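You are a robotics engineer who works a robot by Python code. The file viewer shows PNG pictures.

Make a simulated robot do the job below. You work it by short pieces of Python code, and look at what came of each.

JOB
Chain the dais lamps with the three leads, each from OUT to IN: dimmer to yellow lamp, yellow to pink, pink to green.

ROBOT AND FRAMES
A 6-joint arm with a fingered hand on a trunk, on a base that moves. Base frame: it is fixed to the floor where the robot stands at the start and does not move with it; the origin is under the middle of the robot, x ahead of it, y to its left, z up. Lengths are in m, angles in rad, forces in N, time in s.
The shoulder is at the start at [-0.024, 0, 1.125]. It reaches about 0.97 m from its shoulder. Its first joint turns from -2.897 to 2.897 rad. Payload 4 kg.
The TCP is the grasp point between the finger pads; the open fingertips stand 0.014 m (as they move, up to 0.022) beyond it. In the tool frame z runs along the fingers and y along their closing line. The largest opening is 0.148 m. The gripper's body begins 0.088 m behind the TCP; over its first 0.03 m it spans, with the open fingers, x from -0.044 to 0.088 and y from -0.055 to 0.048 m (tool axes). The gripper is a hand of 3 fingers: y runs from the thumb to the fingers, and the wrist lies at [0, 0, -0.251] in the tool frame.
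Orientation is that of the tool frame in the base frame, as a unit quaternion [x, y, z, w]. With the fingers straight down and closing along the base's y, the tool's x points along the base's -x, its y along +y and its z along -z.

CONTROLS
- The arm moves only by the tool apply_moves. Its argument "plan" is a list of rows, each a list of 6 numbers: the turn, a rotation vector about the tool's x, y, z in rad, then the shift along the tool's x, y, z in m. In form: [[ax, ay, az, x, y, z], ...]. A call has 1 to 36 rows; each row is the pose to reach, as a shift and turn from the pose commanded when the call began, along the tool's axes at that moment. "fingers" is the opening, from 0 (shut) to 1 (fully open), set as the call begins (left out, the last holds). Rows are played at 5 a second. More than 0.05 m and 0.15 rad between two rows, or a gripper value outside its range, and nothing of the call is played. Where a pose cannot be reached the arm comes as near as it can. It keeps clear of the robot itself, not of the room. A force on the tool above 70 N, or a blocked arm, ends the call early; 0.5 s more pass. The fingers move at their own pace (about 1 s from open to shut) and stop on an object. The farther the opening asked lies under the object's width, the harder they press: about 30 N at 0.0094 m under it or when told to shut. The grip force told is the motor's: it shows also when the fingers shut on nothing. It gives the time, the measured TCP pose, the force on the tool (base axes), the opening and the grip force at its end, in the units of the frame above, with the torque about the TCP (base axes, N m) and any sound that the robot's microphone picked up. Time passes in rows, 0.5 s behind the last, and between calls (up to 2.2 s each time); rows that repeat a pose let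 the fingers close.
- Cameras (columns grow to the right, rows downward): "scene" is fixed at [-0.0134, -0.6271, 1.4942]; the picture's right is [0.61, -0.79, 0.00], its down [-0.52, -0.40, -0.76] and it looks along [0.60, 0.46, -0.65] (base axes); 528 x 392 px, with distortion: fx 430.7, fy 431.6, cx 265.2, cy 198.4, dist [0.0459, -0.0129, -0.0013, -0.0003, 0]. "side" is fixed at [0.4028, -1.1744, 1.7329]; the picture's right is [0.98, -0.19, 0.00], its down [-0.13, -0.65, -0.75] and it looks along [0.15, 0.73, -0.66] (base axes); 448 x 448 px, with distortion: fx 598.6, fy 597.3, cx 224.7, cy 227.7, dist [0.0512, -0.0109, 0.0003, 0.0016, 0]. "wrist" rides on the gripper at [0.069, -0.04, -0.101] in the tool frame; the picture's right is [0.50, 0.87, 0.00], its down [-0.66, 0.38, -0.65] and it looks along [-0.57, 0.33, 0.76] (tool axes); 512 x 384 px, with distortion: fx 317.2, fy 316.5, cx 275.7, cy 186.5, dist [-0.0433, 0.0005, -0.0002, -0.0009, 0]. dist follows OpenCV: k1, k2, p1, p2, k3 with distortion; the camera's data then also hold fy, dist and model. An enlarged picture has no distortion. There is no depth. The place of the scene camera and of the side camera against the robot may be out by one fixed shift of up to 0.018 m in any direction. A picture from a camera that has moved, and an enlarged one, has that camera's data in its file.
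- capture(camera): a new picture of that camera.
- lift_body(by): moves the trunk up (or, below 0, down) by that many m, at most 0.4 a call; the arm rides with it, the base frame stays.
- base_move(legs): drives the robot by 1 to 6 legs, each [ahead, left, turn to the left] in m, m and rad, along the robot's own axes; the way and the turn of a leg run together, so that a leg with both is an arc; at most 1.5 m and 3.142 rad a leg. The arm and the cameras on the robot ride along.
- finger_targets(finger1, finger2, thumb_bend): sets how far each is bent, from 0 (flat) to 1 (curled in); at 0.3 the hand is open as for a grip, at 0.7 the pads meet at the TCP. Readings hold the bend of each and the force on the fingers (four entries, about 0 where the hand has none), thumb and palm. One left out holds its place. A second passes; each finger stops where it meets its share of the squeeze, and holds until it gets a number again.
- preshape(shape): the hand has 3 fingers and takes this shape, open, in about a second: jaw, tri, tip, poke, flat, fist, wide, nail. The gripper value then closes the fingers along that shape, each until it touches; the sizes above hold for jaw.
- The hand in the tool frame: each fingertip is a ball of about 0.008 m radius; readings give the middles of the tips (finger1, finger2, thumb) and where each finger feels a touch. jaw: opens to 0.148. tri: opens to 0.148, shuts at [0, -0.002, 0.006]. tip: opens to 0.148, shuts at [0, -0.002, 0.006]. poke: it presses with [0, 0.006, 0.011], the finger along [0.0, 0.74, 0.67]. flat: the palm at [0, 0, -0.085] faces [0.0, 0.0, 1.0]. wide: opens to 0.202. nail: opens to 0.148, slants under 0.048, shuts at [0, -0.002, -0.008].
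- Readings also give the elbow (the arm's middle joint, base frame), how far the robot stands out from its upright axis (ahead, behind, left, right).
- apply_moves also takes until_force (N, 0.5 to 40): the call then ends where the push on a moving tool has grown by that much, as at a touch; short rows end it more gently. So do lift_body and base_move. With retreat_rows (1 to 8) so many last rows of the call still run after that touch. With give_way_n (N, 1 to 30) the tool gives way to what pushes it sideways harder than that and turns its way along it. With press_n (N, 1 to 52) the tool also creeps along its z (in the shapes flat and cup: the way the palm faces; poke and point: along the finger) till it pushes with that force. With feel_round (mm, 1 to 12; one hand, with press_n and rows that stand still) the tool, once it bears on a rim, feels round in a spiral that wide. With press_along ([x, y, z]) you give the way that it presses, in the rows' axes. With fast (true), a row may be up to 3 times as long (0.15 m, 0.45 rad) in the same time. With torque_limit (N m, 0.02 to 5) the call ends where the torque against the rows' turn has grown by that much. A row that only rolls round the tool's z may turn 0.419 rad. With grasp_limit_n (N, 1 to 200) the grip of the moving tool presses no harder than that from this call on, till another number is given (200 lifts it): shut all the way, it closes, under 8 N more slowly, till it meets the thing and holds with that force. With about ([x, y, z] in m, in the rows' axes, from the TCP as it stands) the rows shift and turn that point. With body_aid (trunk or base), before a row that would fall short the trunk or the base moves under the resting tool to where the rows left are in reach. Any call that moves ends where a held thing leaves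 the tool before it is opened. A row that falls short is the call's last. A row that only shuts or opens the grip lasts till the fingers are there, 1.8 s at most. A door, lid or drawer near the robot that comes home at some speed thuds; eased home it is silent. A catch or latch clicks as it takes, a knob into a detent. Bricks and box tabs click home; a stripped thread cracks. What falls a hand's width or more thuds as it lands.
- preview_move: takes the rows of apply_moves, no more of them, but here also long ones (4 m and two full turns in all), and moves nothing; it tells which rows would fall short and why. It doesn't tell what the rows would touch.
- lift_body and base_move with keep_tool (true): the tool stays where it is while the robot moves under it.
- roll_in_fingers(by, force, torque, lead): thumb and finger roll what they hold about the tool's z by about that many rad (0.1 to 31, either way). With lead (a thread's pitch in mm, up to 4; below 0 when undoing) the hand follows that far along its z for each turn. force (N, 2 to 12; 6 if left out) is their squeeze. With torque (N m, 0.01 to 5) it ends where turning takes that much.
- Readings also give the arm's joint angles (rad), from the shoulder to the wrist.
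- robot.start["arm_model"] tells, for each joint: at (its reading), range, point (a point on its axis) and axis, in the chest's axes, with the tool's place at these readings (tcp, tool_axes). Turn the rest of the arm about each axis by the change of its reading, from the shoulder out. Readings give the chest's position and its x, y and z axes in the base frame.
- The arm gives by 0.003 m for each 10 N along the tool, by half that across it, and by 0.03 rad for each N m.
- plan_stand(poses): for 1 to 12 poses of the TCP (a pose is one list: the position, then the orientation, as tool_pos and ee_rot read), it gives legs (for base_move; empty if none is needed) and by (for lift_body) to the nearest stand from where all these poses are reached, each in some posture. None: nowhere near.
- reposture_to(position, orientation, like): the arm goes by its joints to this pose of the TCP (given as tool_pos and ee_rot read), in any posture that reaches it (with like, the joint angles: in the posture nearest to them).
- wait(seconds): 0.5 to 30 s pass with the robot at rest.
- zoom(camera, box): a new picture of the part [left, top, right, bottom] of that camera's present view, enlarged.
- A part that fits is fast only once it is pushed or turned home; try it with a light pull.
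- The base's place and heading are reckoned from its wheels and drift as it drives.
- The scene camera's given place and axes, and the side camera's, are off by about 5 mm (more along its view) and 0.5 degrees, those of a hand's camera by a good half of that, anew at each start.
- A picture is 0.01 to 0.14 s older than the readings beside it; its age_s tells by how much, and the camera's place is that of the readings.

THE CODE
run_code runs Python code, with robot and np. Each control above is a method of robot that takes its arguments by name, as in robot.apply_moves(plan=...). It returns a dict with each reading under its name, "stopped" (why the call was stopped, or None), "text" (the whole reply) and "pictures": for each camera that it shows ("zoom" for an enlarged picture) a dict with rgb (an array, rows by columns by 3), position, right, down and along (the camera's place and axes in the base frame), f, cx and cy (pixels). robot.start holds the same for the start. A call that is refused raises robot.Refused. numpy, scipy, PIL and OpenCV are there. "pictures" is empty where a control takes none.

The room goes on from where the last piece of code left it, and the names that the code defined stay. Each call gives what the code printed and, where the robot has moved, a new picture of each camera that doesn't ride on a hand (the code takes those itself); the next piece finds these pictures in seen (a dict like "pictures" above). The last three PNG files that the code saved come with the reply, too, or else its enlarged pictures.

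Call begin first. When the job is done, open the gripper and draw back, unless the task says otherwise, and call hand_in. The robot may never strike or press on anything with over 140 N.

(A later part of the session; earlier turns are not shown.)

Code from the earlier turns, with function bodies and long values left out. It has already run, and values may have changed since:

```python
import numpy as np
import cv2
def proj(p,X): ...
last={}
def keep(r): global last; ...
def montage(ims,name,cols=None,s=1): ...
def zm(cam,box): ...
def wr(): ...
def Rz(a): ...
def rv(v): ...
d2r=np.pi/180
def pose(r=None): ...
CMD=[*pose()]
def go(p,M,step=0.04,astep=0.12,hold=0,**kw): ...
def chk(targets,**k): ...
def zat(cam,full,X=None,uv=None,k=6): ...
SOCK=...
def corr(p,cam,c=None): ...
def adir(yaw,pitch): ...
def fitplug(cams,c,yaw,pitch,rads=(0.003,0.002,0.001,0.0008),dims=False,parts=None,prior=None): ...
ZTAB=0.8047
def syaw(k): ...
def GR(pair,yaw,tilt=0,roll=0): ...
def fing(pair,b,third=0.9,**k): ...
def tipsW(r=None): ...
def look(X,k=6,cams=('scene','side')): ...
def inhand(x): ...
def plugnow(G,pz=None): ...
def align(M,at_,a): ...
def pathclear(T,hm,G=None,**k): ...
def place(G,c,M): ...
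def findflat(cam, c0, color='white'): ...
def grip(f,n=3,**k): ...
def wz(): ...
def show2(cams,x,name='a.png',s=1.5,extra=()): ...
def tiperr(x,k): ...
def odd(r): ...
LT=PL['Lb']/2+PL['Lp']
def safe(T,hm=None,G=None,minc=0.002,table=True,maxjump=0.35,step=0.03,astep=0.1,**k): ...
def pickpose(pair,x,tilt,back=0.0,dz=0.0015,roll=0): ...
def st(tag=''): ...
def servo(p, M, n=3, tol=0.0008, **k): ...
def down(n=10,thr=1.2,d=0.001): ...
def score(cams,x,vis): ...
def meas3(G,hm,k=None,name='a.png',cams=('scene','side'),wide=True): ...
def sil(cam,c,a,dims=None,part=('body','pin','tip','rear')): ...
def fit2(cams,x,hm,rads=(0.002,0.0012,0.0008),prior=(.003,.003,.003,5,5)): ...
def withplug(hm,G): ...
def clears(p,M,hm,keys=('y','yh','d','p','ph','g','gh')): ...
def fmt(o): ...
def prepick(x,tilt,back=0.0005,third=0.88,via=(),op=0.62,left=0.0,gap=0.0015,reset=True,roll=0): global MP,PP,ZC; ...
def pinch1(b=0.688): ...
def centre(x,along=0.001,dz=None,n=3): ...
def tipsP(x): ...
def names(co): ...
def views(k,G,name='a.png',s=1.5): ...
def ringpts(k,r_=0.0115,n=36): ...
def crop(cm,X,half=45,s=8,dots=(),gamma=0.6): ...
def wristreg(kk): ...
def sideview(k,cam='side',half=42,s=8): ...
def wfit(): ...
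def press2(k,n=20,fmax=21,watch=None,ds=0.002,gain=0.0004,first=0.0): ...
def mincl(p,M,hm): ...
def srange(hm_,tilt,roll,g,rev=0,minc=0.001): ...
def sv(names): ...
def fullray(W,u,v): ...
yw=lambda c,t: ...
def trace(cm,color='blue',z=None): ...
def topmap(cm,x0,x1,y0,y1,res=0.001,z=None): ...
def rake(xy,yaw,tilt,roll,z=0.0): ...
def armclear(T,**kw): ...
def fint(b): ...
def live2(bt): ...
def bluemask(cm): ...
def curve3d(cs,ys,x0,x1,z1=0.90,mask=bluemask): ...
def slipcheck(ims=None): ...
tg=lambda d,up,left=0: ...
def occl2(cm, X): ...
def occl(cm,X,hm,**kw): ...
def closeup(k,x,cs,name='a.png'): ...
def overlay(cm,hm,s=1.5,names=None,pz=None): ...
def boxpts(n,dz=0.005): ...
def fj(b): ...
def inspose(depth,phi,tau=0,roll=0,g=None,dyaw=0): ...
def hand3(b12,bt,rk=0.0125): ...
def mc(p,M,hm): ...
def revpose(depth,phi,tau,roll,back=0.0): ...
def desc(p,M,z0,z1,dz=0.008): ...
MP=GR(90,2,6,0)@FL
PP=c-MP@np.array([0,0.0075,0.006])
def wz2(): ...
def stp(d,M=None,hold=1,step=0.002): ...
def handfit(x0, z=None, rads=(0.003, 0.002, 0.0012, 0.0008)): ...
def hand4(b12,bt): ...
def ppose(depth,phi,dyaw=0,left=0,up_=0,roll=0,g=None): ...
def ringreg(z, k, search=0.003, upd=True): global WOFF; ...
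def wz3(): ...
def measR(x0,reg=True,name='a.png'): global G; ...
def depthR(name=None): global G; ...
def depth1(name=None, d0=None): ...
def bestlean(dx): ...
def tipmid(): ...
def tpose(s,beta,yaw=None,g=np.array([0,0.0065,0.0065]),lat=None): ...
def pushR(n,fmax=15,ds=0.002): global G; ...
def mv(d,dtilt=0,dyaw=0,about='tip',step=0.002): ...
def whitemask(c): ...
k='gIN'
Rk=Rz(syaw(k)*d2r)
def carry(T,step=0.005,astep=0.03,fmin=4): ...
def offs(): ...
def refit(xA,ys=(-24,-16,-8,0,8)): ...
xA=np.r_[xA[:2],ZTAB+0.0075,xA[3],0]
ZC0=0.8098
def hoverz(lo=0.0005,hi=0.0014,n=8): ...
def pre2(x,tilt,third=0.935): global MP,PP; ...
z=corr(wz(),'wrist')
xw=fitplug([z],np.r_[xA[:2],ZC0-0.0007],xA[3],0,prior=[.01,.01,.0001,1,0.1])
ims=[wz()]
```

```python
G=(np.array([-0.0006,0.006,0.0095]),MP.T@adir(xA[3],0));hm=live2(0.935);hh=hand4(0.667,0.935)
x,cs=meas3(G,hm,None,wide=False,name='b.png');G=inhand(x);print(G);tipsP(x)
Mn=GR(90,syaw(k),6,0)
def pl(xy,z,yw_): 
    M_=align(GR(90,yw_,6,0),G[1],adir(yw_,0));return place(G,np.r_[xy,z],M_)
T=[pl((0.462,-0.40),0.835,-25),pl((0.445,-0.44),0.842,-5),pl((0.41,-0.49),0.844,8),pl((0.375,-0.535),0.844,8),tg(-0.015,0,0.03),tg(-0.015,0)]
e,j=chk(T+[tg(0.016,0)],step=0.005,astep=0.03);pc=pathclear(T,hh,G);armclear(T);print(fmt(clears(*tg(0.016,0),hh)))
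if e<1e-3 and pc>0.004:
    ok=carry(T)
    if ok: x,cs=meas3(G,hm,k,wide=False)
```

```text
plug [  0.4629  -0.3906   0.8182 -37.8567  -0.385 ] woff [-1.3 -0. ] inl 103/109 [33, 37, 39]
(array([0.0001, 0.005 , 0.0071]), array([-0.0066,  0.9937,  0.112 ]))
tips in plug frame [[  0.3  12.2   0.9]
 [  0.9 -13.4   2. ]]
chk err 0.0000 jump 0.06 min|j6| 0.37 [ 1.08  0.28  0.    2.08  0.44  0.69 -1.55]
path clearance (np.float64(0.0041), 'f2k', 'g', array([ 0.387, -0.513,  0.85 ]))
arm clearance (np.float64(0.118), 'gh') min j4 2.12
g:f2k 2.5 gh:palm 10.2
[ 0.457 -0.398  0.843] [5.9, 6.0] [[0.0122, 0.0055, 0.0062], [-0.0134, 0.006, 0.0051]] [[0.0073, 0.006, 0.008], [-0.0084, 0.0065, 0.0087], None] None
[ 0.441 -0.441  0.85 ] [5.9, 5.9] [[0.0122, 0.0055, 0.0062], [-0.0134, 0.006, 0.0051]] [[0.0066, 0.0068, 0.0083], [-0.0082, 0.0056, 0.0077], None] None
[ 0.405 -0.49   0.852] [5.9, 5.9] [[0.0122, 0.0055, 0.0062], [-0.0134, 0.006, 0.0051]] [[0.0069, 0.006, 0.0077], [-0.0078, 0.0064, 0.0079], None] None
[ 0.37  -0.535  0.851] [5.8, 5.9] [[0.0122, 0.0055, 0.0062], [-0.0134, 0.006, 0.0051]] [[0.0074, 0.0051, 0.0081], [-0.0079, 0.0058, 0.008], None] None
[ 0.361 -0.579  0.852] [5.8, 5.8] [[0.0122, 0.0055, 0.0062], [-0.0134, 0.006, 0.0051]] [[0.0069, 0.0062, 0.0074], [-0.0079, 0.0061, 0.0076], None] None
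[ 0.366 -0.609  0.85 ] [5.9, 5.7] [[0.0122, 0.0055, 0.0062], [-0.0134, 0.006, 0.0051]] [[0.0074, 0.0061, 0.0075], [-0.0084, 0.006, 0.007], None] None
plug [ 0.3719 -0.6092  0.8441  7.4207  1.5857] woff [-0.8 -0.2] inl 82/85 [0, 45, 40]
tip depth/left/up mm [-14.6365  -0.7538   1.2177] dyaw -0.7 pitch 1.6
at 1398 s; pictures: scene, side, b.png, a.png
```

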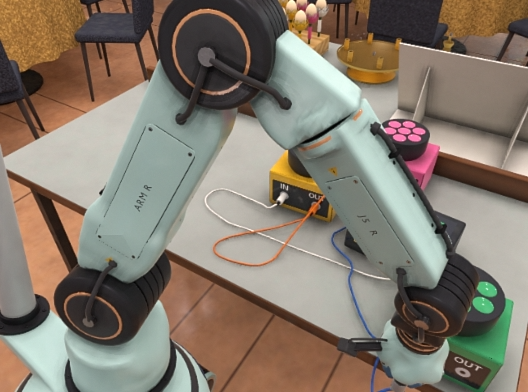

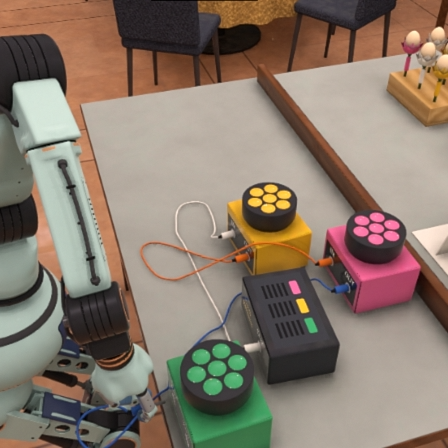

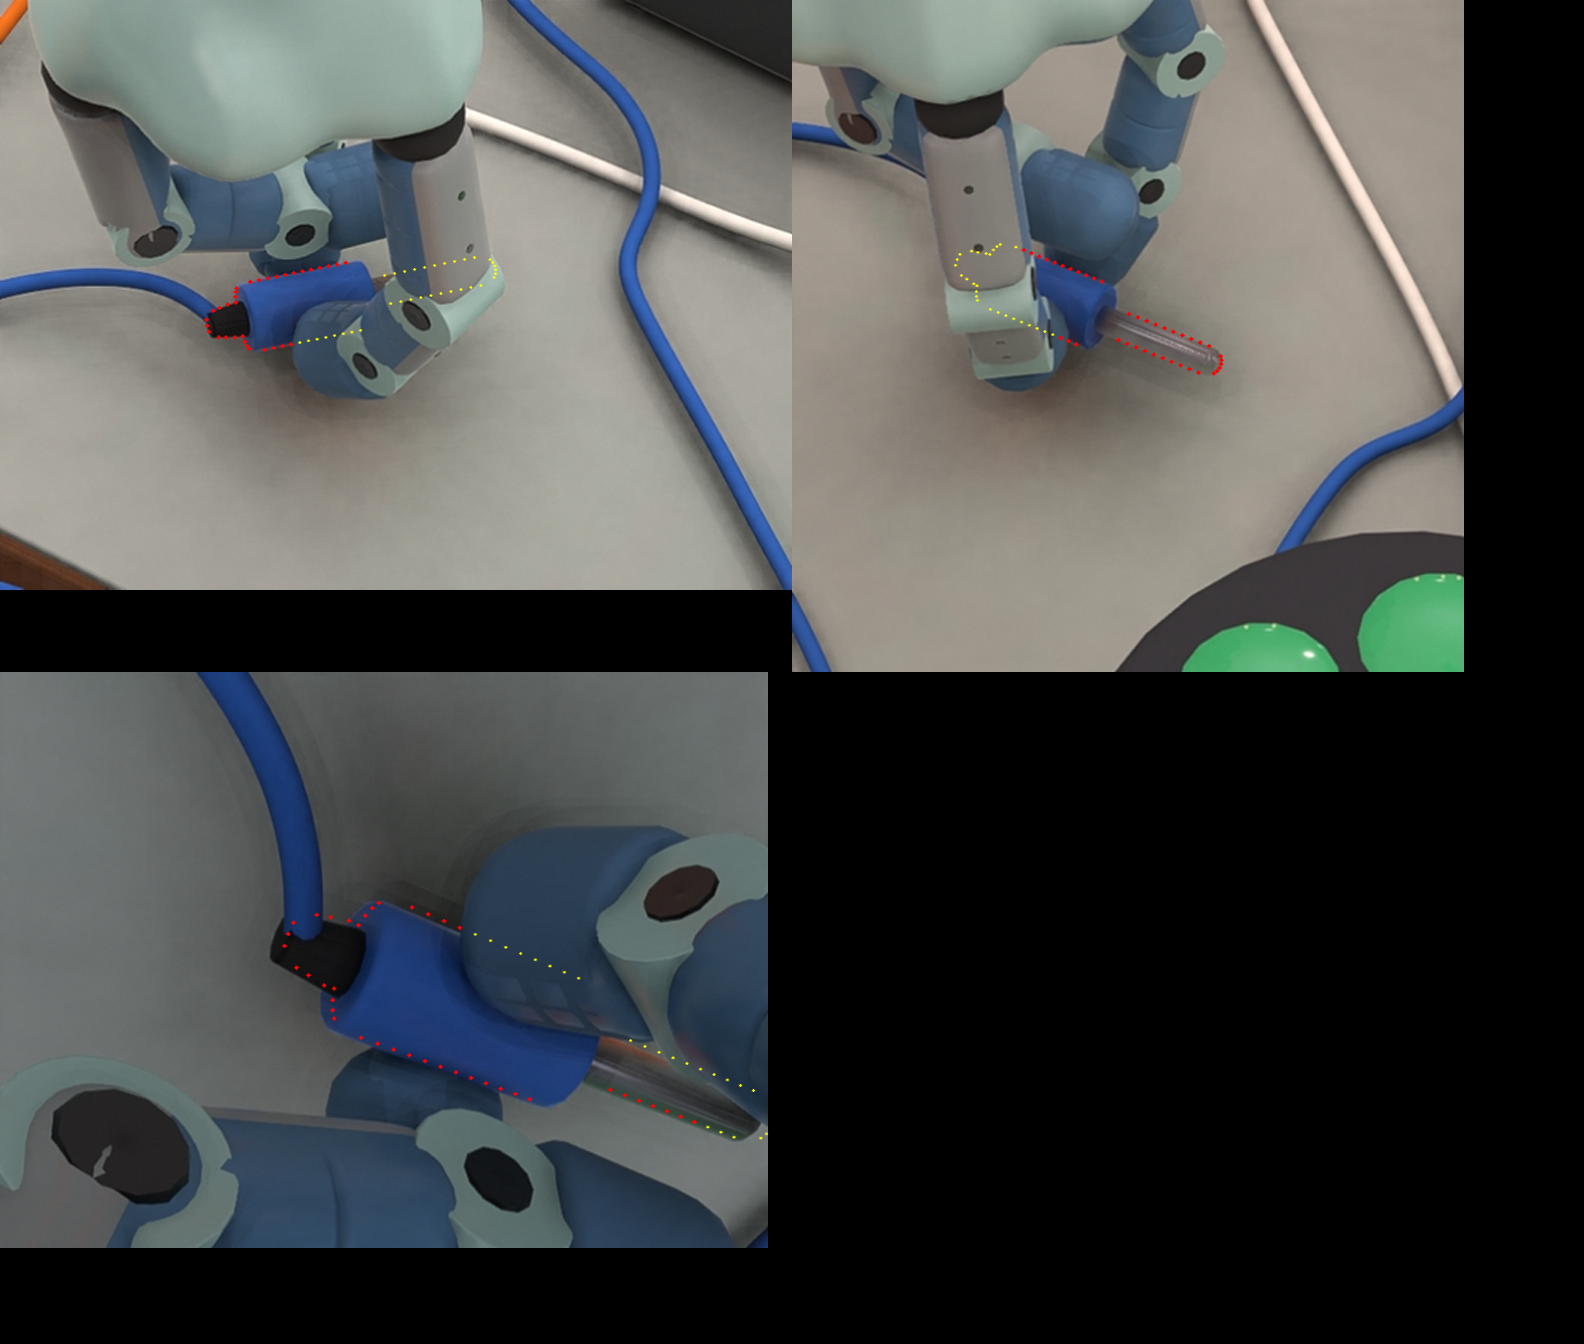

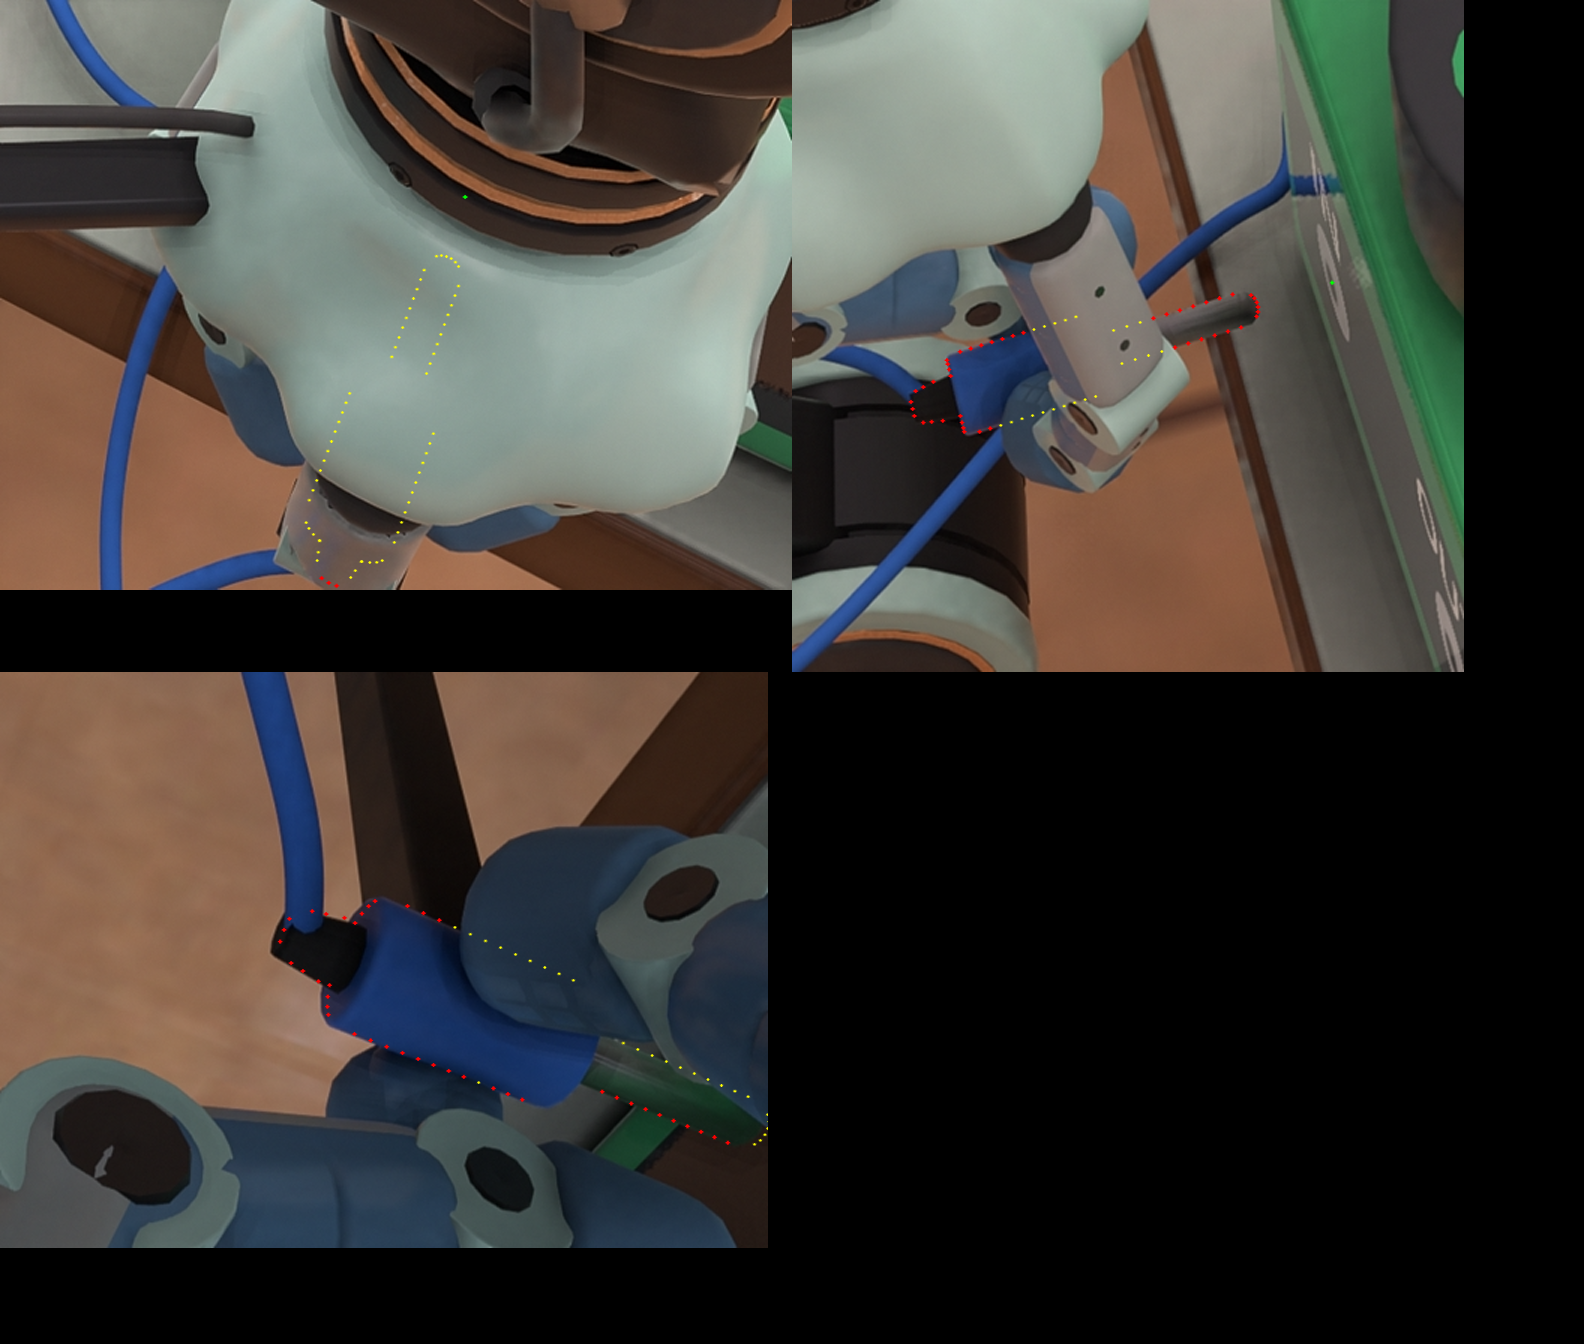

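```python
G=inhand(x)
def mv(d,dtilt=0,dyaw=0,about='tip',step=0.002,fmin=4):
    p,M=CMD;c=p+M@G[0];piv=c+(M@G[1])*LT if about=='tip' else c
    dR=Rz(dyaw*d2r)@Rk@rv([0,-dtilt*d2r,0])@Rk.T
    p2=piv+dR@(p-piv)+Rk@np.array(d,float);M2=dR@M;mo=fmt(clears(p2+(pose()[0]-p),M2,hh))
    r=go(p2,M2,step=step,astep=0.015,hold=2,quiet=True);r.setdefault('mean force',r['force'])
    print(mo,r['finger forces'],r['fingertips'][:2],'F',(np.array(r['mean force'])@Rk).round(1),r['stopped'],odd(r),r.get('touch'))
    return (not r['stopped']) and min(r['finger forces'][:2])>fmin
ok=mv([0.010,0.0004,-0.0007],dtilt=-0.8,dyaw=0.4)
WOFF=np.zeros(3)
def measG(x0,name='a.png',reg=True):
    global G
    z=corr(zm('wrist',[200,110,420,275]),'wrist')
    if reg: z=ringreg(z,k,search=0.002)
    else: z['position']=z['position']+WOFF
    cs=look(SOCK[k]-adir(syaw(k),0)*0.02,6,('side',))+[z]
    x=fit2(cs,x0,live2(0.935),rads=(0.002,0.0012,0.0008),prior=(.003,.002,.002,4,4));e=tiperr(x,k);print('G',(inhand(x)[0]*1000).round(1),inhand(x)[1].round(3))
    closeup(k,x,cs,name);return x,cs
x,cs=measG(plugnow(G))
```

```text
[5.8, 5.7, 0.0, 0.0, 0.0, 0.0] [[0.0122, 0.0055, 0.0062], [-0.0134, 0.006, 0.0051]] F [-0.2 -0.3 -0. ] None {} [[0.0067, 0.0059, 0.0076], [-0.0063, 0.0062, 0.0073], None]
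wrist shift mm [ 0.6  0.6 -0. ] score 12.7
plug [ 0.3818 -0.607   0.8425  7.8972  0.7329] woff [ 0.2 -0.2] inl 68/77 [43, 34]
tip depth/left/up mm [-4.4734  0.4314 -1.011 ] dyaw -0.2 pitch 0.7
G [-0.   4.9  8.9] [-0.012  0.996  0.091]
at 1399 s; pictures: scene, side, a.png
```

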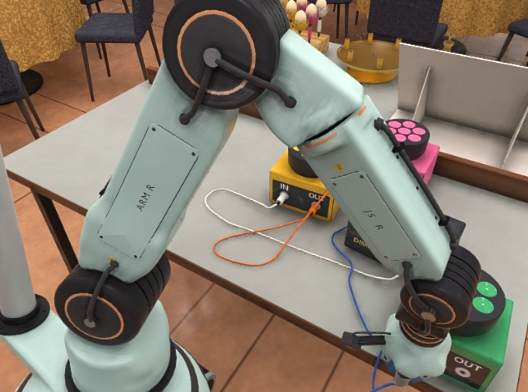

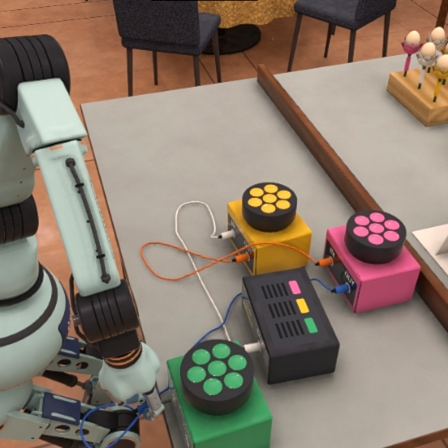

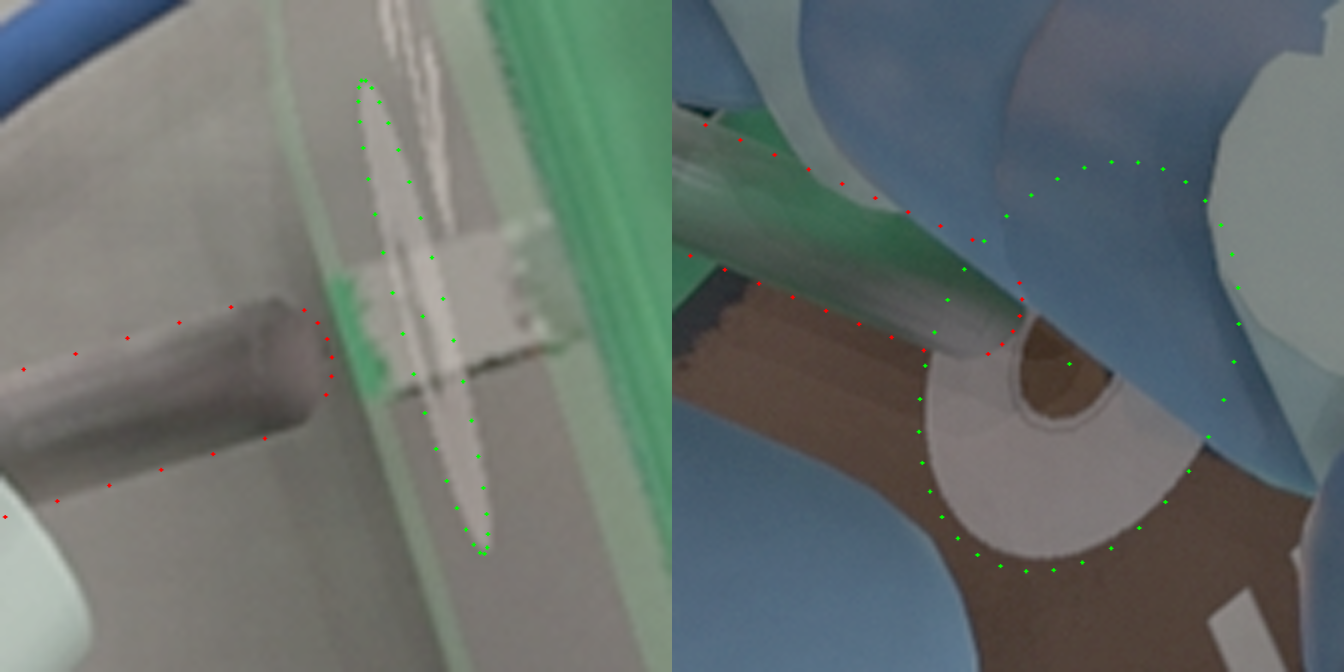

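```python
G=(np.array([0,0.0049,0.0082]),inhand(x)[1])
ims=[]
for i,d in enumerate(([0.0035,0,0.0004],[0.003,0,0],[0.003,0,0])):
    ok=mv(d);F=np.array(last['mean force'])@Rk
    if not ok or -F[0]>1.5: break
x,cs=measG(plugnow(G),reg=False)
```

```text
g:f2k 18.6 [5.9, 5.8, 0.1, 0.0, 0.0, 0.0] [[0.0122, 0.0055, 0.0062], [-0.0134, 0.006, 0.0051]] F [-0.6  0.2 -0.3] None {} [[0.0073, 0.0067, 0.0075], [-0.0068, 0.0062, 0.0074], None]
g:f2k 17.2 [5.7, 5.7, 0.0, 0.1, 0.0, 0.0] [[0.0122, 0.0055, 0.0062], [-0.0134, 0.006, 0.0051]] F [-0.   0.  -0.1] None {} [[0.0064, 0.0062, 0.008], [-0.0065, 0.0061, 0.0074], None]
g:f2k 13.5 [5.7, 5.7, 0.0, 0.0, 0.0, 0.0] [[0.0122, 0.0055, 0.0062], [-0.0134, 0.006, 0.0051]] F [-0.2 -0.2 -0.2] None {} [[0.0068, 0.0058, 0.008], [-0.0073, 0.0068, 0.0067], None]
plug [ 0.3909 -0.6062  0.8439  7.6041  1.479 ] woff [-0.5  0.1] inl 70/75 [36, 39]
tip depth/left/up mm [ 4.5669 -0.3039  0.9213] dyaw -0.5 pitch 1.5
G [-1.2  6.1  7.1] [-0.018  0.997  0.078]
at 1403 s; pictures: scene, side, a.png
```

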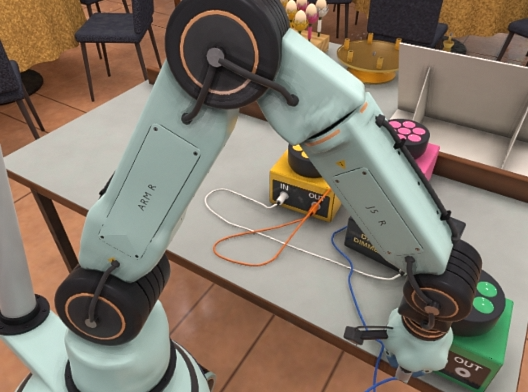

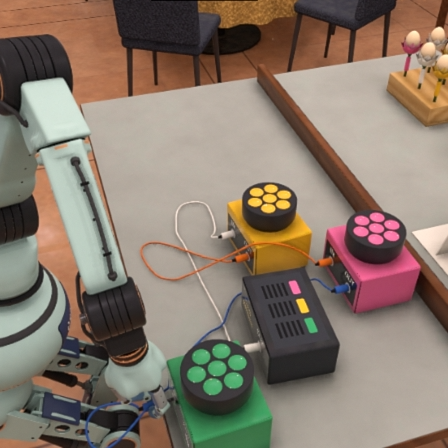

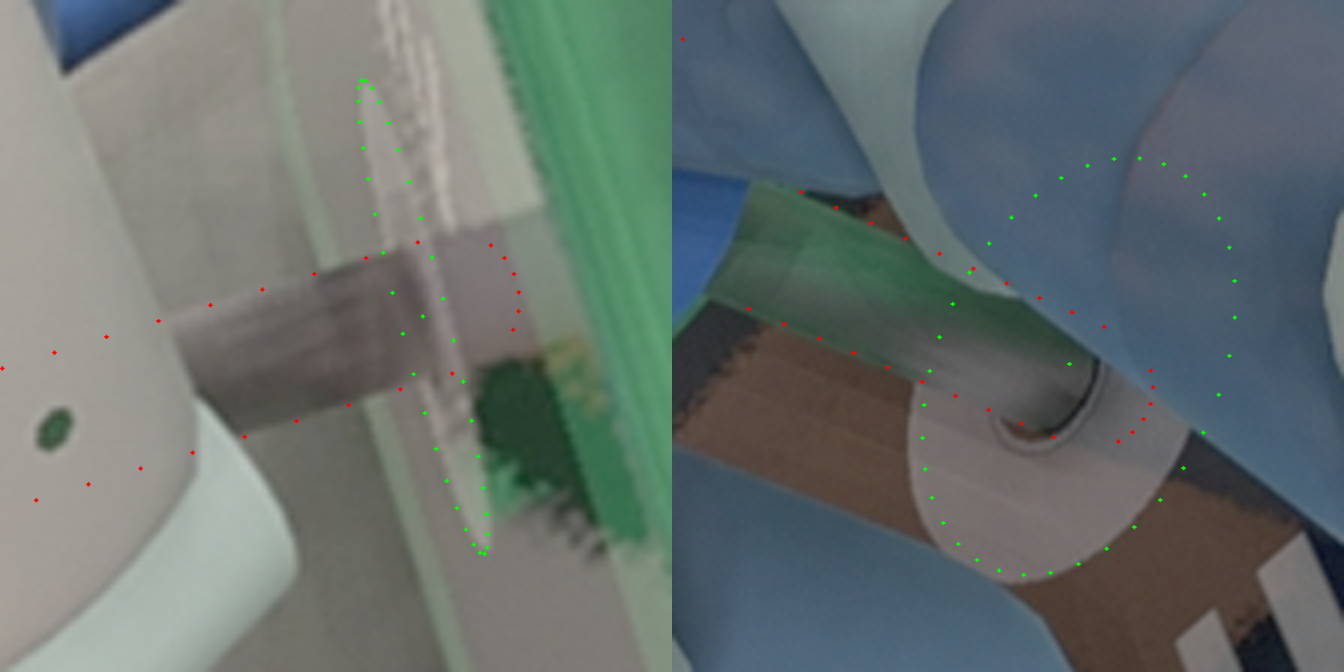

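```python
def depthG(name=None):
    # the tail's end and the body are seen by the side camera; fit along the axis only
    cs=look(SOCK[k]-adir(syaw(k),0)*0.025,6,('side',))+[corr(zm('wrist',[180,90,420,270]),'wrist')];hm_=live2(0.935);best=[]
    for d in np.arange(0.002,0.033,0.001):
        xx=np.r_[SOCK[k]+adir(syaw(k),0)*(d-LT),syaw(k),0]
        c=cs[0];X=sil(c,xx[:3],adir(*xx[3:5]))[0];best.append((score(cs[:1],xx,[occl(c,X,hm_)]),d))
    d=max(best)[1];xx=fit2(cs,np.r_[SOCK[k]+adir(syaw(k),0)*(d-LT),syaw(k),0],hm_,rads=(0.002,0.0012,0.0008),prior=(.003,.002,.002,3,3));e=tiperr(xx,k)
    if name: show2(cs,xx,name,extra=[SOCK[k]])
    return e[0]
for i in range(5):
    F=np.array(last['mean force'])@Rk
    ok=mv([0.0025,np.clip(F[1]*0.0003,-.0005,.0005),np.clip(F[2]*0.0003,-.0005,.0005)]);F=np.array(last['mean force'])@Rk;d_=depthG('a.png')
    if not ok or -F[0]>5 or d_>0.014: break
```

```text
g:f2k 11.6 gh:palm 18.6 [5.7, 5.7, 0.0, 0.0, 0.1, 0.0] [[0.0122, 0.0055, 0.0062], [-0.0134, 0.006, 0.0051]] F [-0.1 -0.2 -0.5] None {} [[0.0068, 0.0057, 0.0082], [-0.0063, 0.0059, 0.0066], None]
plug [ 0.394  -0.6057  0.8435  7.3222  1.0462] woff [ 0.  -0.1] inl 67/68 [35, 33]
tip depth/left/up mm [ 7.7036 -0.4674  0.2472] dyaw -0.8 pitch 1.0
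g:f2k 7.6 gh:palm 14.4 [5.7, 5.7, 0.0, 0.0, 0.1, 0.1] [[0.0122, 0.0055, 0.0062], [-0.0134, 0.006, 0.0051]] F [-1.   0.1 -0.4] None {} [[0.0074, 0.0056, 0.008], [-0.0073, 0.0064, 0.0074], None]
plug [ 0.3958 -0.6057  0.8439  7.3617  1.4429] woff [0.1 0.1] inl 63/67 [32, 35]
tip depth/left/up mm [ 9.5126 -0.6669  0.9263] dyaw -0.7 pitch 1.4
g:f2k 6.4 gh:palm 13.6 [5.6, 5.6, 0.0, 0.0, 0.0, 0.1] [[0.0123, 0.005, 0.0059], [-0.0126, 0.0051, 0.006]] F [-2.3 -0.3 -0.5] None {} [[0.0075, 0.0044, 0.0076], [-0.0073, 0.0048, 0.0067], None]
plug [ 0.3966 -0.605   0.8434  7.3169  1.1338] woff [-1.6 -0.2] inl 60/66 [31, 35]
tip depth/left/up mm [10.3797 -0.1146  0.1301] dyaw -0.8 pitch 1.1
g:f2k 4.9 gh:palm 12.1 [5.6, 5.7, 0.0, 0.1, 0.0, 0.1] [[0.0116, 0.0037, 0.0064], [-0.013, 0.0034, 0.0045]] F [-3.5 -0.   0.1] None {} [[0.0072, 0.0047, 0.0069], [-0.0067, 0.0043, 0.0073], None]
plug [ 0.3976 -0.6053  0.8442  7.4902  0.954 ] woff [-1.2 -0. ] inl 62/68 [34, 34]
tip depth/left/up mm [11.4068 -0.4808  0.8664] dyaw -0.6 pitch 1.0
g:f2k 1.9 gh:palm 9.0 [5.8, 5.9, 0.0, 0.0, 0.0, 0.0] [[0.0116, 0.0037, 0.0064], [-0.013, 0.0034, 0.0045]] F [-3.1  0.4  0.5] None {} [[0.0078, 0.0046, 0.0065], [-0.0071, 0.003, 0.0066], None]
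plug [ 0.3998 -0.6046  0.8439  7.448   0.3031] woff [0. 0.] inl 62/64 [30, 34]
tip depth/left/up mm [13.6185 -0.1263  0.079 ] dyaw -0.7 pitch 0.3
at 1408 s; pictures: scene, side, a.png
```

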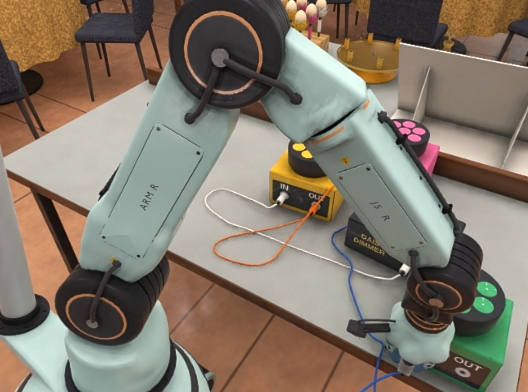

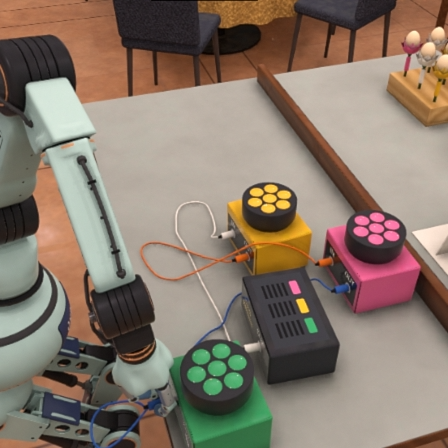

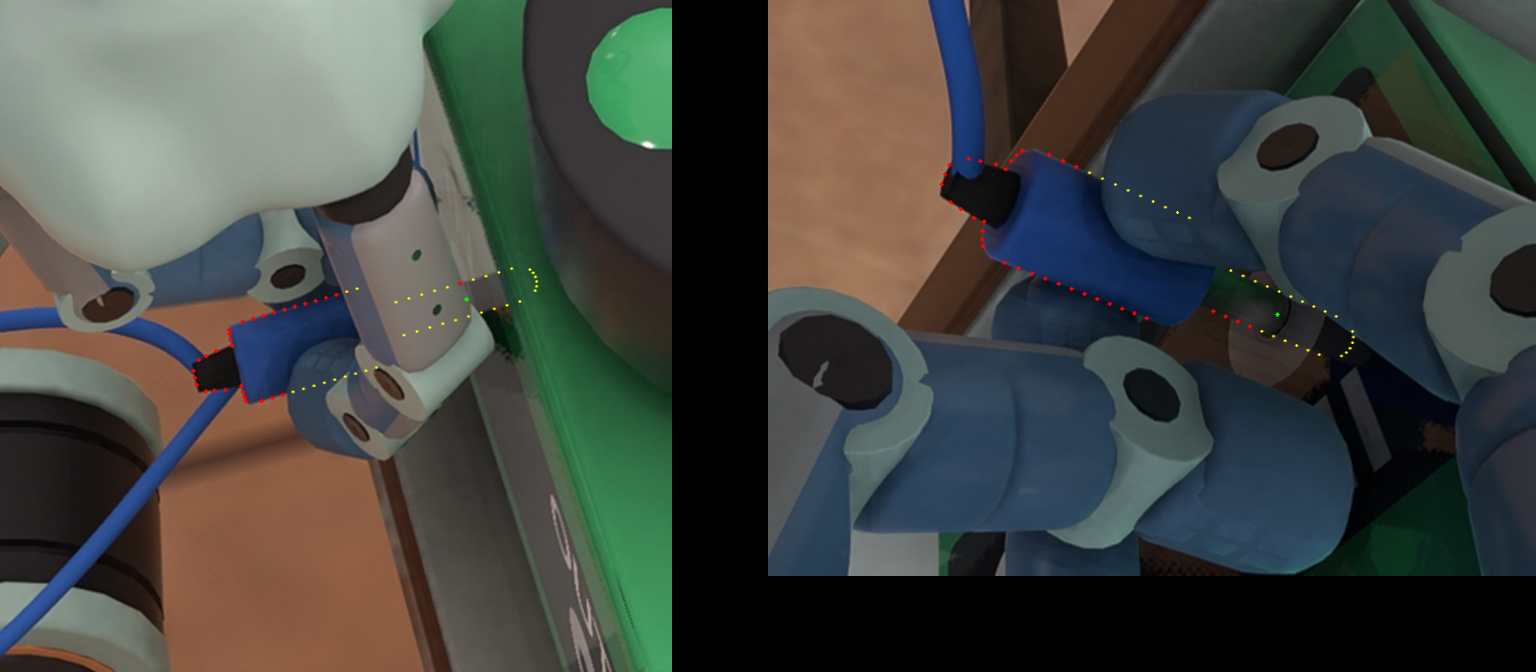

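```python
for i in range(3):
    G=(np.array(last['fingertips'][:2]).mean(0)+[0,0,0.002],pose()[1].T@adir(syaw(k),0));F=np.array(last['mean force'])@Rk
    ok=mv([0.002,np.clip(F[1]*0.0003,-.0005,.0005),np.clip(F[2]*0.0003,-.0005,.0005)],dtilt=3.5,about='pinch');F=np.array(last['mean force'])@Rk;d_=depthG('a.png')
    if not ok or -F[0]>5.5 or d_>0.017: break
```

```text
g:f2k 2.9 gh:f2k 11.4 [5.6, 5.9, 0.1, 0.1, 0.0, 0.1] [[0.0116, 0.0037, 0.0064], [-0.013, 0.0034, 0.0045]] F [-2.6  0.4 -0.2] None {} [[0.0073, 0.003, 0.0062], [-0.0077, 0.0039, 0.0077], None]
plug [ 0.4028 -0.6038  0.8438  7.2353  0.4451] woff [-0.8 -0.1] inl 57/62 [28, 34]
tip depth/left/up mm [16.7509  0.0997  0.0191] dyaw -0.9 pitch 0.4
g:thd 3.2 gh:f2k 11.6 [5.9, 5.9, 0.0, 0.1, 0.0, 0.0] [[0.0116, 0.0037, 0.0064], [-0.0124, 0.0028, 0.0047]] F [-4.  -0.1 -0.5] None {} [[0.0068, 0.0035, 0.0071], [-0.0068, 0.0024, 0.0065], None]
plug [ 0.4038 -0.6038  0.8432  7.8288  0.9486] woff [-0.1 -0.1] inl 55/59 [27, 32]
tip depth/left/up mm [17.6883  0.4346 -0.1462] dyaw -0.3 pitch 0.9
at 1411 s; pictures: scene, side, a.png
```

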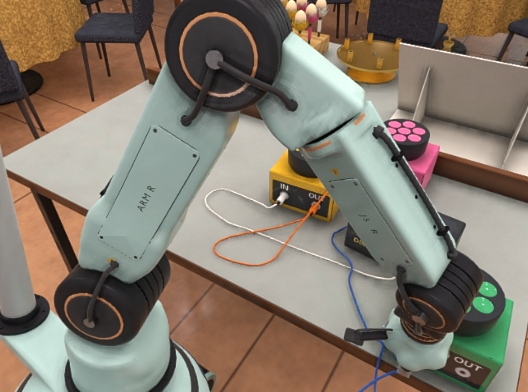

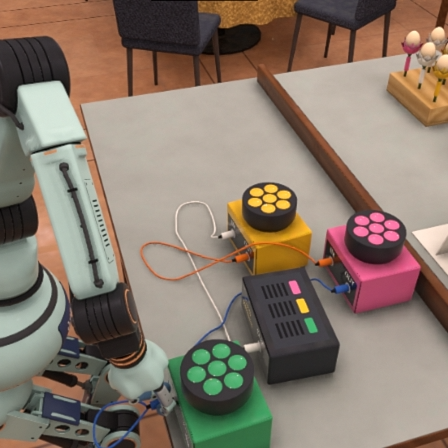

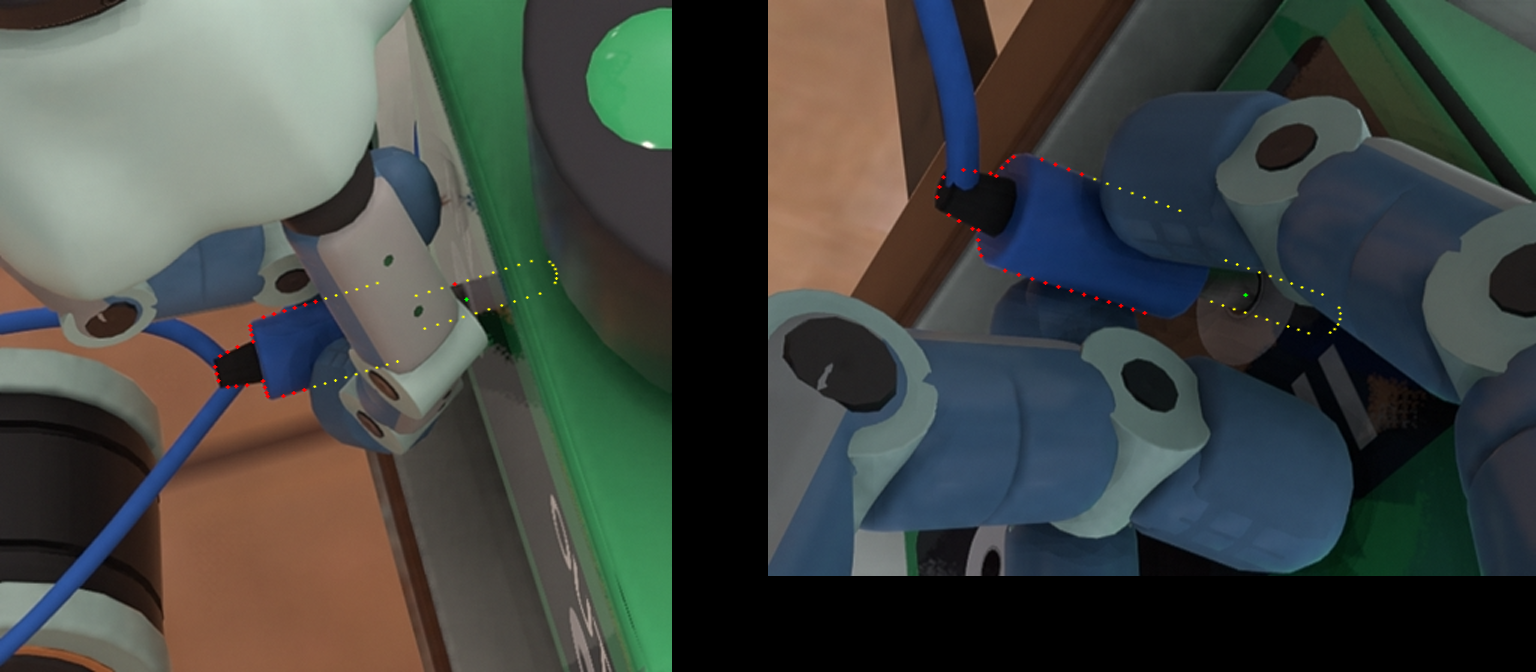

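```python
print((tipmid()*1000).round(1))
mv([-0.0025,0,0],about='pinch');MID=tipmid();print((MID*1000).round(1))
fing(90,0.637,None);keep(robot.wait(seconds=0.5));st('open');CMD[:]=pose();print((tipmid()*1000).round(1));d_=depthG()
Mq=GR(90,syaw(k),14,0)
def spose(s,lat,M=Mq): return SOCK[k]+Rk@np.r_[-s,lat]-M@np.array([0,0.0048,0.0058]),M
LAT=np.array([MID[1],-0.0012]);s0=0.058-d_+0.0075
t_=spose(s0,LAT);r=safe([t_],hand4(0.637,0.935),step=0.003,astep=0.03,hold=3,quiet=True);servo(*t_);st();print((tipmid()*1000).round(1))
fing(90,0.745,None);keep(robot.wait(seconds=1.5));st('closed');print((tipmid()*1000).round(1),np.array(last['mean force'])@Rk,last['bend'])
d_=depthG('a.png')
```

```text
[-24.6  -0.8   1.6]
g:thd 4.9 gh:f2k 13.4 [6.4, 6.0, 0.0, 0.0, 0.1, 0.0] [[0.0116, 0.0037, 0.0064], [-0.0128, 0.0038, 0.0052]] F [-1.   0.4 -0.3] None {} [[0.0062, 0.004, 0.0071], [-0.0077, 0.0044, 0.0068], None]
[-25.4  -1.6   1.7]
open 1413.9 [[0.0183, 0.0101, 0.0059], [-0.018, 0.0102, 0.0055], [0.0002, 0.0236, -0.0258]] [0.0, 0.0, 0.0, 0.0, 0.0, 0.1] None None
[-20.9   1.2   2.5]
plug [ 0.4038 -0.6046  0.8442  8.2413  0.395 ] woff [-1.1  0.1] inl 71/76 [29, 47]
tip depth/left/up mm [17.6398 -0.0502  0.3715] dyaw 0.1 pitch 0.4
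chk err 0.0000 jump 0.02 min|j6| 0.68 [ 1.2   0.29  0.    2.14  0.69  0.69 -1.87]
path clearance (np.float64(0.0091), 'f2k', 'g', array([ 0.394, -0.605,  0.849]))
servo err [-0.2363 -1.1099  0.9307]
 1418.3 [[0.0183, 0.0101, 0.0059], [-0.018, 0.0102, 0.0055], [0.0002, 0.0236, -0.0258]] [0.0, 0.1, 0.0, 0.1, 0.0, 0.0] None None
[-43.1  -2.5   1.2]
closed 1421.0 [[0.0098, 0.0023, 0.005], [-0.0079, 0.0035, 0.0054], [-0.0004, 0.0238, -0.0289]] [2.4, 7.9, 0.1, 0.1, 0.1, 0.0] [[0.004, 0.0052, 0.0058], [-0.0028, 0.0032, 0.0053], None] None
[-48.5  -1.3  -0.9] [4.0386 0.7686 0.53  ] [0.69, 0.7, 0.94]
plug [ 0.4084 -0.6047  0.8445  9.7441 -1.0642] woff [-0.   0.1] inl 31/36 [23, 13]
tip depth/left/up mm [22.0844  0.3383 -0.3978] dyaw 1.6 pitch -1.1
at 1421 s; pictures: scene, side, a.png
```

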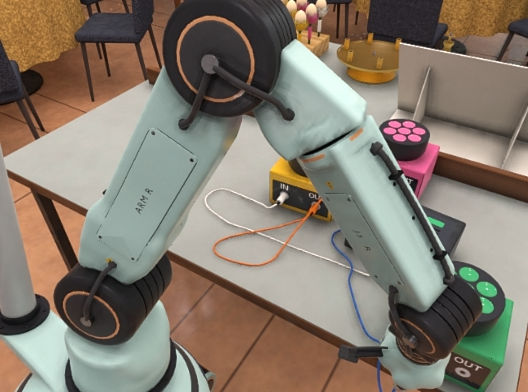

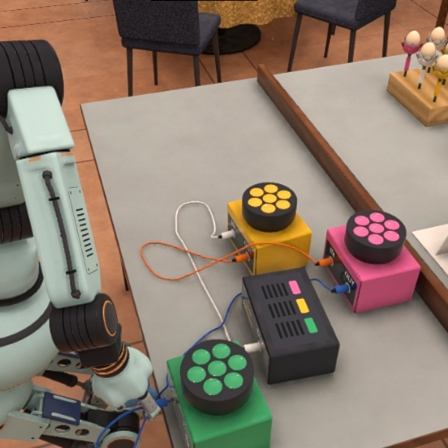

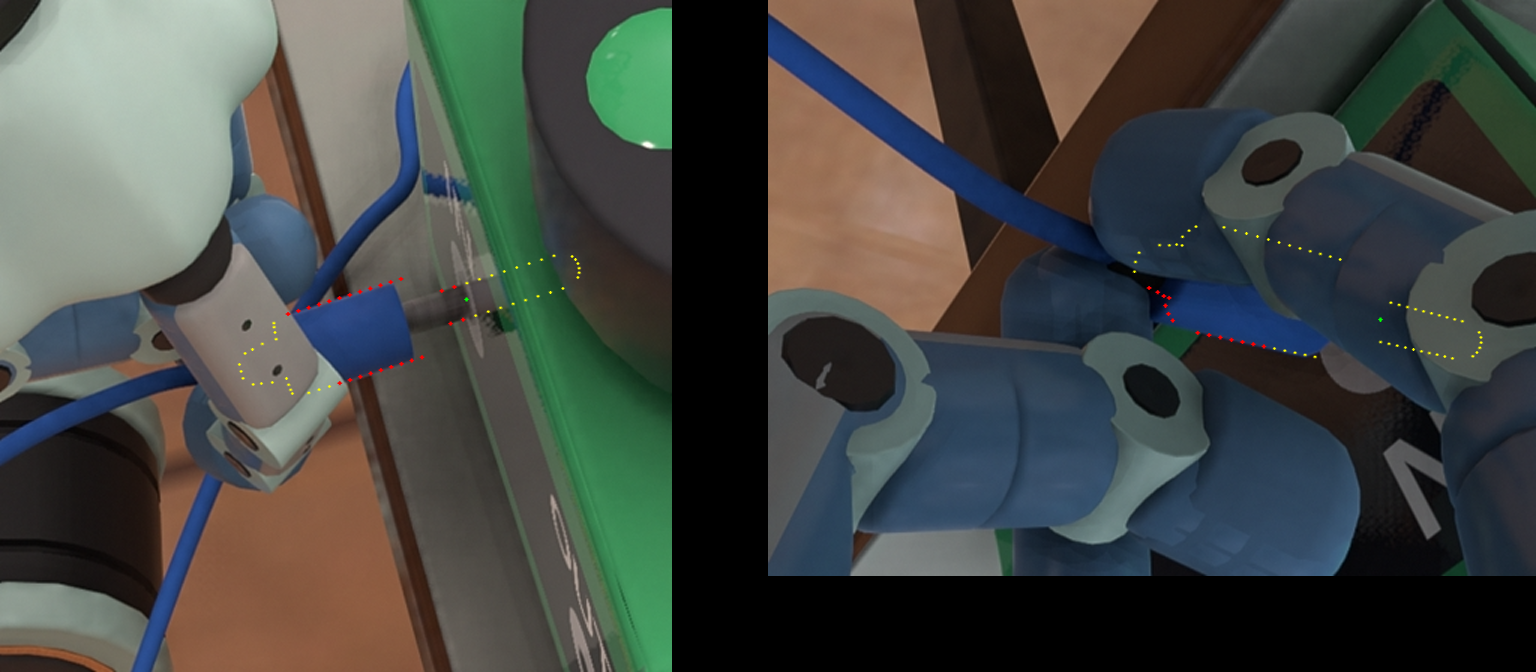

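```python
hh=hand4(0.69,0.935)
def gapG():
    c=look(SOCK[k]-adir(syaw(k),0)*0.02,6,('side',))[0];a=adir(syaw(k),0);s_=np.arange(0.0005,0.03,0.0001);uv=proj(c,SOCK[k]-s_[:,None]*a).astype(np.float32)
    I=cv2.GaussianBlur(c['rgb'].astype(np.float32),(0,0),0.8);v=cv2.remap(I,uv[:,0:1],uv[:,1:2],cv2.INTER_LINEAR)[:,0];b=(v[:,2]-v[:,0])/(v.sum(1)+10)
    i=np.argmax(b>0.2);print('   gap to face mm %.1f'%(s_[i]*1000+0.7));return c
ims=[]
for i in range(8):
    G=(np.array(last['fingertips'][:2]).mean(0),pose()[1].T@adir(syaw(k),0));F=np.array(last['mean force'])@Rk
    mv([0.003 if F[0]>-3 else 0.002,np.clip(F[1]*0.0005,-.001,.001),np.clip(F[2]*0.0005,-.001,.001)],about='pinch');s_=str(odd(last));print('  mid',(tipmid()*1000).round(1));c=gapG()
    if last['stopped'] or 'snap' in s_ or -(np.array(last['mean force'])@Rk)[0]>14 or abs(tipmid()[2])>0.004: break
montage([cv2.resize(c_['rgb'],None,fx=1.5,fy=1.5,interpolation=cv2.INTER_CUBIC) for c_ in (c,zm('wrist',[180,90,420,270]))],'a.png',2)
```

```text
[2.9, 8.8, 0.0, 0.0, 0.0, 0.1] [[0.0094, 0.0019, 0.0047], [-0.0093, 0.0004, 0.0048]] F [0.6 0.2 0.5] None {} [[0.0035, 0.0038, 0.0061], [-0.0027, 0.0004, 0.0046], None]
  mid [-48.1  -1.1  -0.6]
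   gap to face mm 12.8
 [3.7, 8.9, 0.1, 0.0, 0.0, 0.0] [[0.0088, 0.0004, 0.0039], [-0.0093, -0.0002, 0.0044]] F [-1.7  0.5  0.6] None {} [[0.0032, 0.0028, 0.0048], [-0.0031, 0.0003, 0.0048], None]
  mid [-46.6  -1.6   0.6]
   gap to face mm 12.7
g:thd 19.0 [4.2, 8.9, 0.1, 0.0, 0.1, 0.0] [[0.0095, -0.0018, 0.004], [-0.0088, -0.0019, 0.0035]] F [-4.6  0.9 -0.2] None {} [[0.004, 0.0011, 0.0049], [-0.0023, -0.0023, 0.0049], None]
  mid [-46.   -0.4   1.4]
   gap to face mm 12.4
g:thd 17.4 [4.3, 9.7, 0.0, 0.0, 0.0, 0.0] [[0.0087, -0.003, 0.0033], [-0.0094, -0.0026, 0.0037]] F [-5.9  0.3  0.3] None {} [[0.0041, 0.0004, 0.0051], [-0.0049, -0.003, 0.0051], None]
  mid [-46.7  -0.5   0.6]
   gap to face mm 12.1
g:thd 17.2 [4.9, 9.7, 0.0, 0.0, 0.0, 0.0] [[0.0079, -0.0043, 0.0034], [-0.0096, -0.0038, 0.0034]] F [-8.3  0.6 -0.6] None {} [[0.0054, -0.0011, 0.0047], [-0.0038, -0.0041, 0.0039], None]
  mid [-45.9  -1.1  -0.3]
   gap to face mm 11.6
g:thd 15.0 [5.1, 10.2, 0.1, 0.0, 0.0, 0.1] [[0.0084, -0.0045, 0.0034], [-0.0093, -0.0049, 0.0037]] F [-8.9  0.8  0.5] None {} [[0.0047, -0.0013, 0.0033], [-0.0037, -0.0042, 0.0039], None]
  mid [-45.7  -0.5  -0.7]
   gap to face mm 11.0
g:thd 14.3 [5.3, 10.6, 0.1, 0.1, 0.0, 0.0] [[0.0079, -0.0046, 0.0017], [-0.009, -0.0061, 0.0025]] F [-10.4   0.4  -0.4] None {} [[0.0042, -0.002, 0.0033], [-0.0057, -0.0051, 0.0044], None]
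  mid [-44.   -1.6   0.3]
   gap to face mm 10.5
g:thd 11.6 [6.1, 11.0, 0.0, 0.1, 0.1, 0.0] [[0.0087, -0.006, 0.0021], [-0.0085, -0.0067, 0.0025]] F [-12.1   0.3   0.3] None {} [[0.004, -0.0031, 0.0045], [-0.0044, -0.0044, 0.0032], None]
  mid [-44.7   1.5   0.3]
   gap to face mm 10.0
at 1429 s; pictures: scene, side, a.png
```

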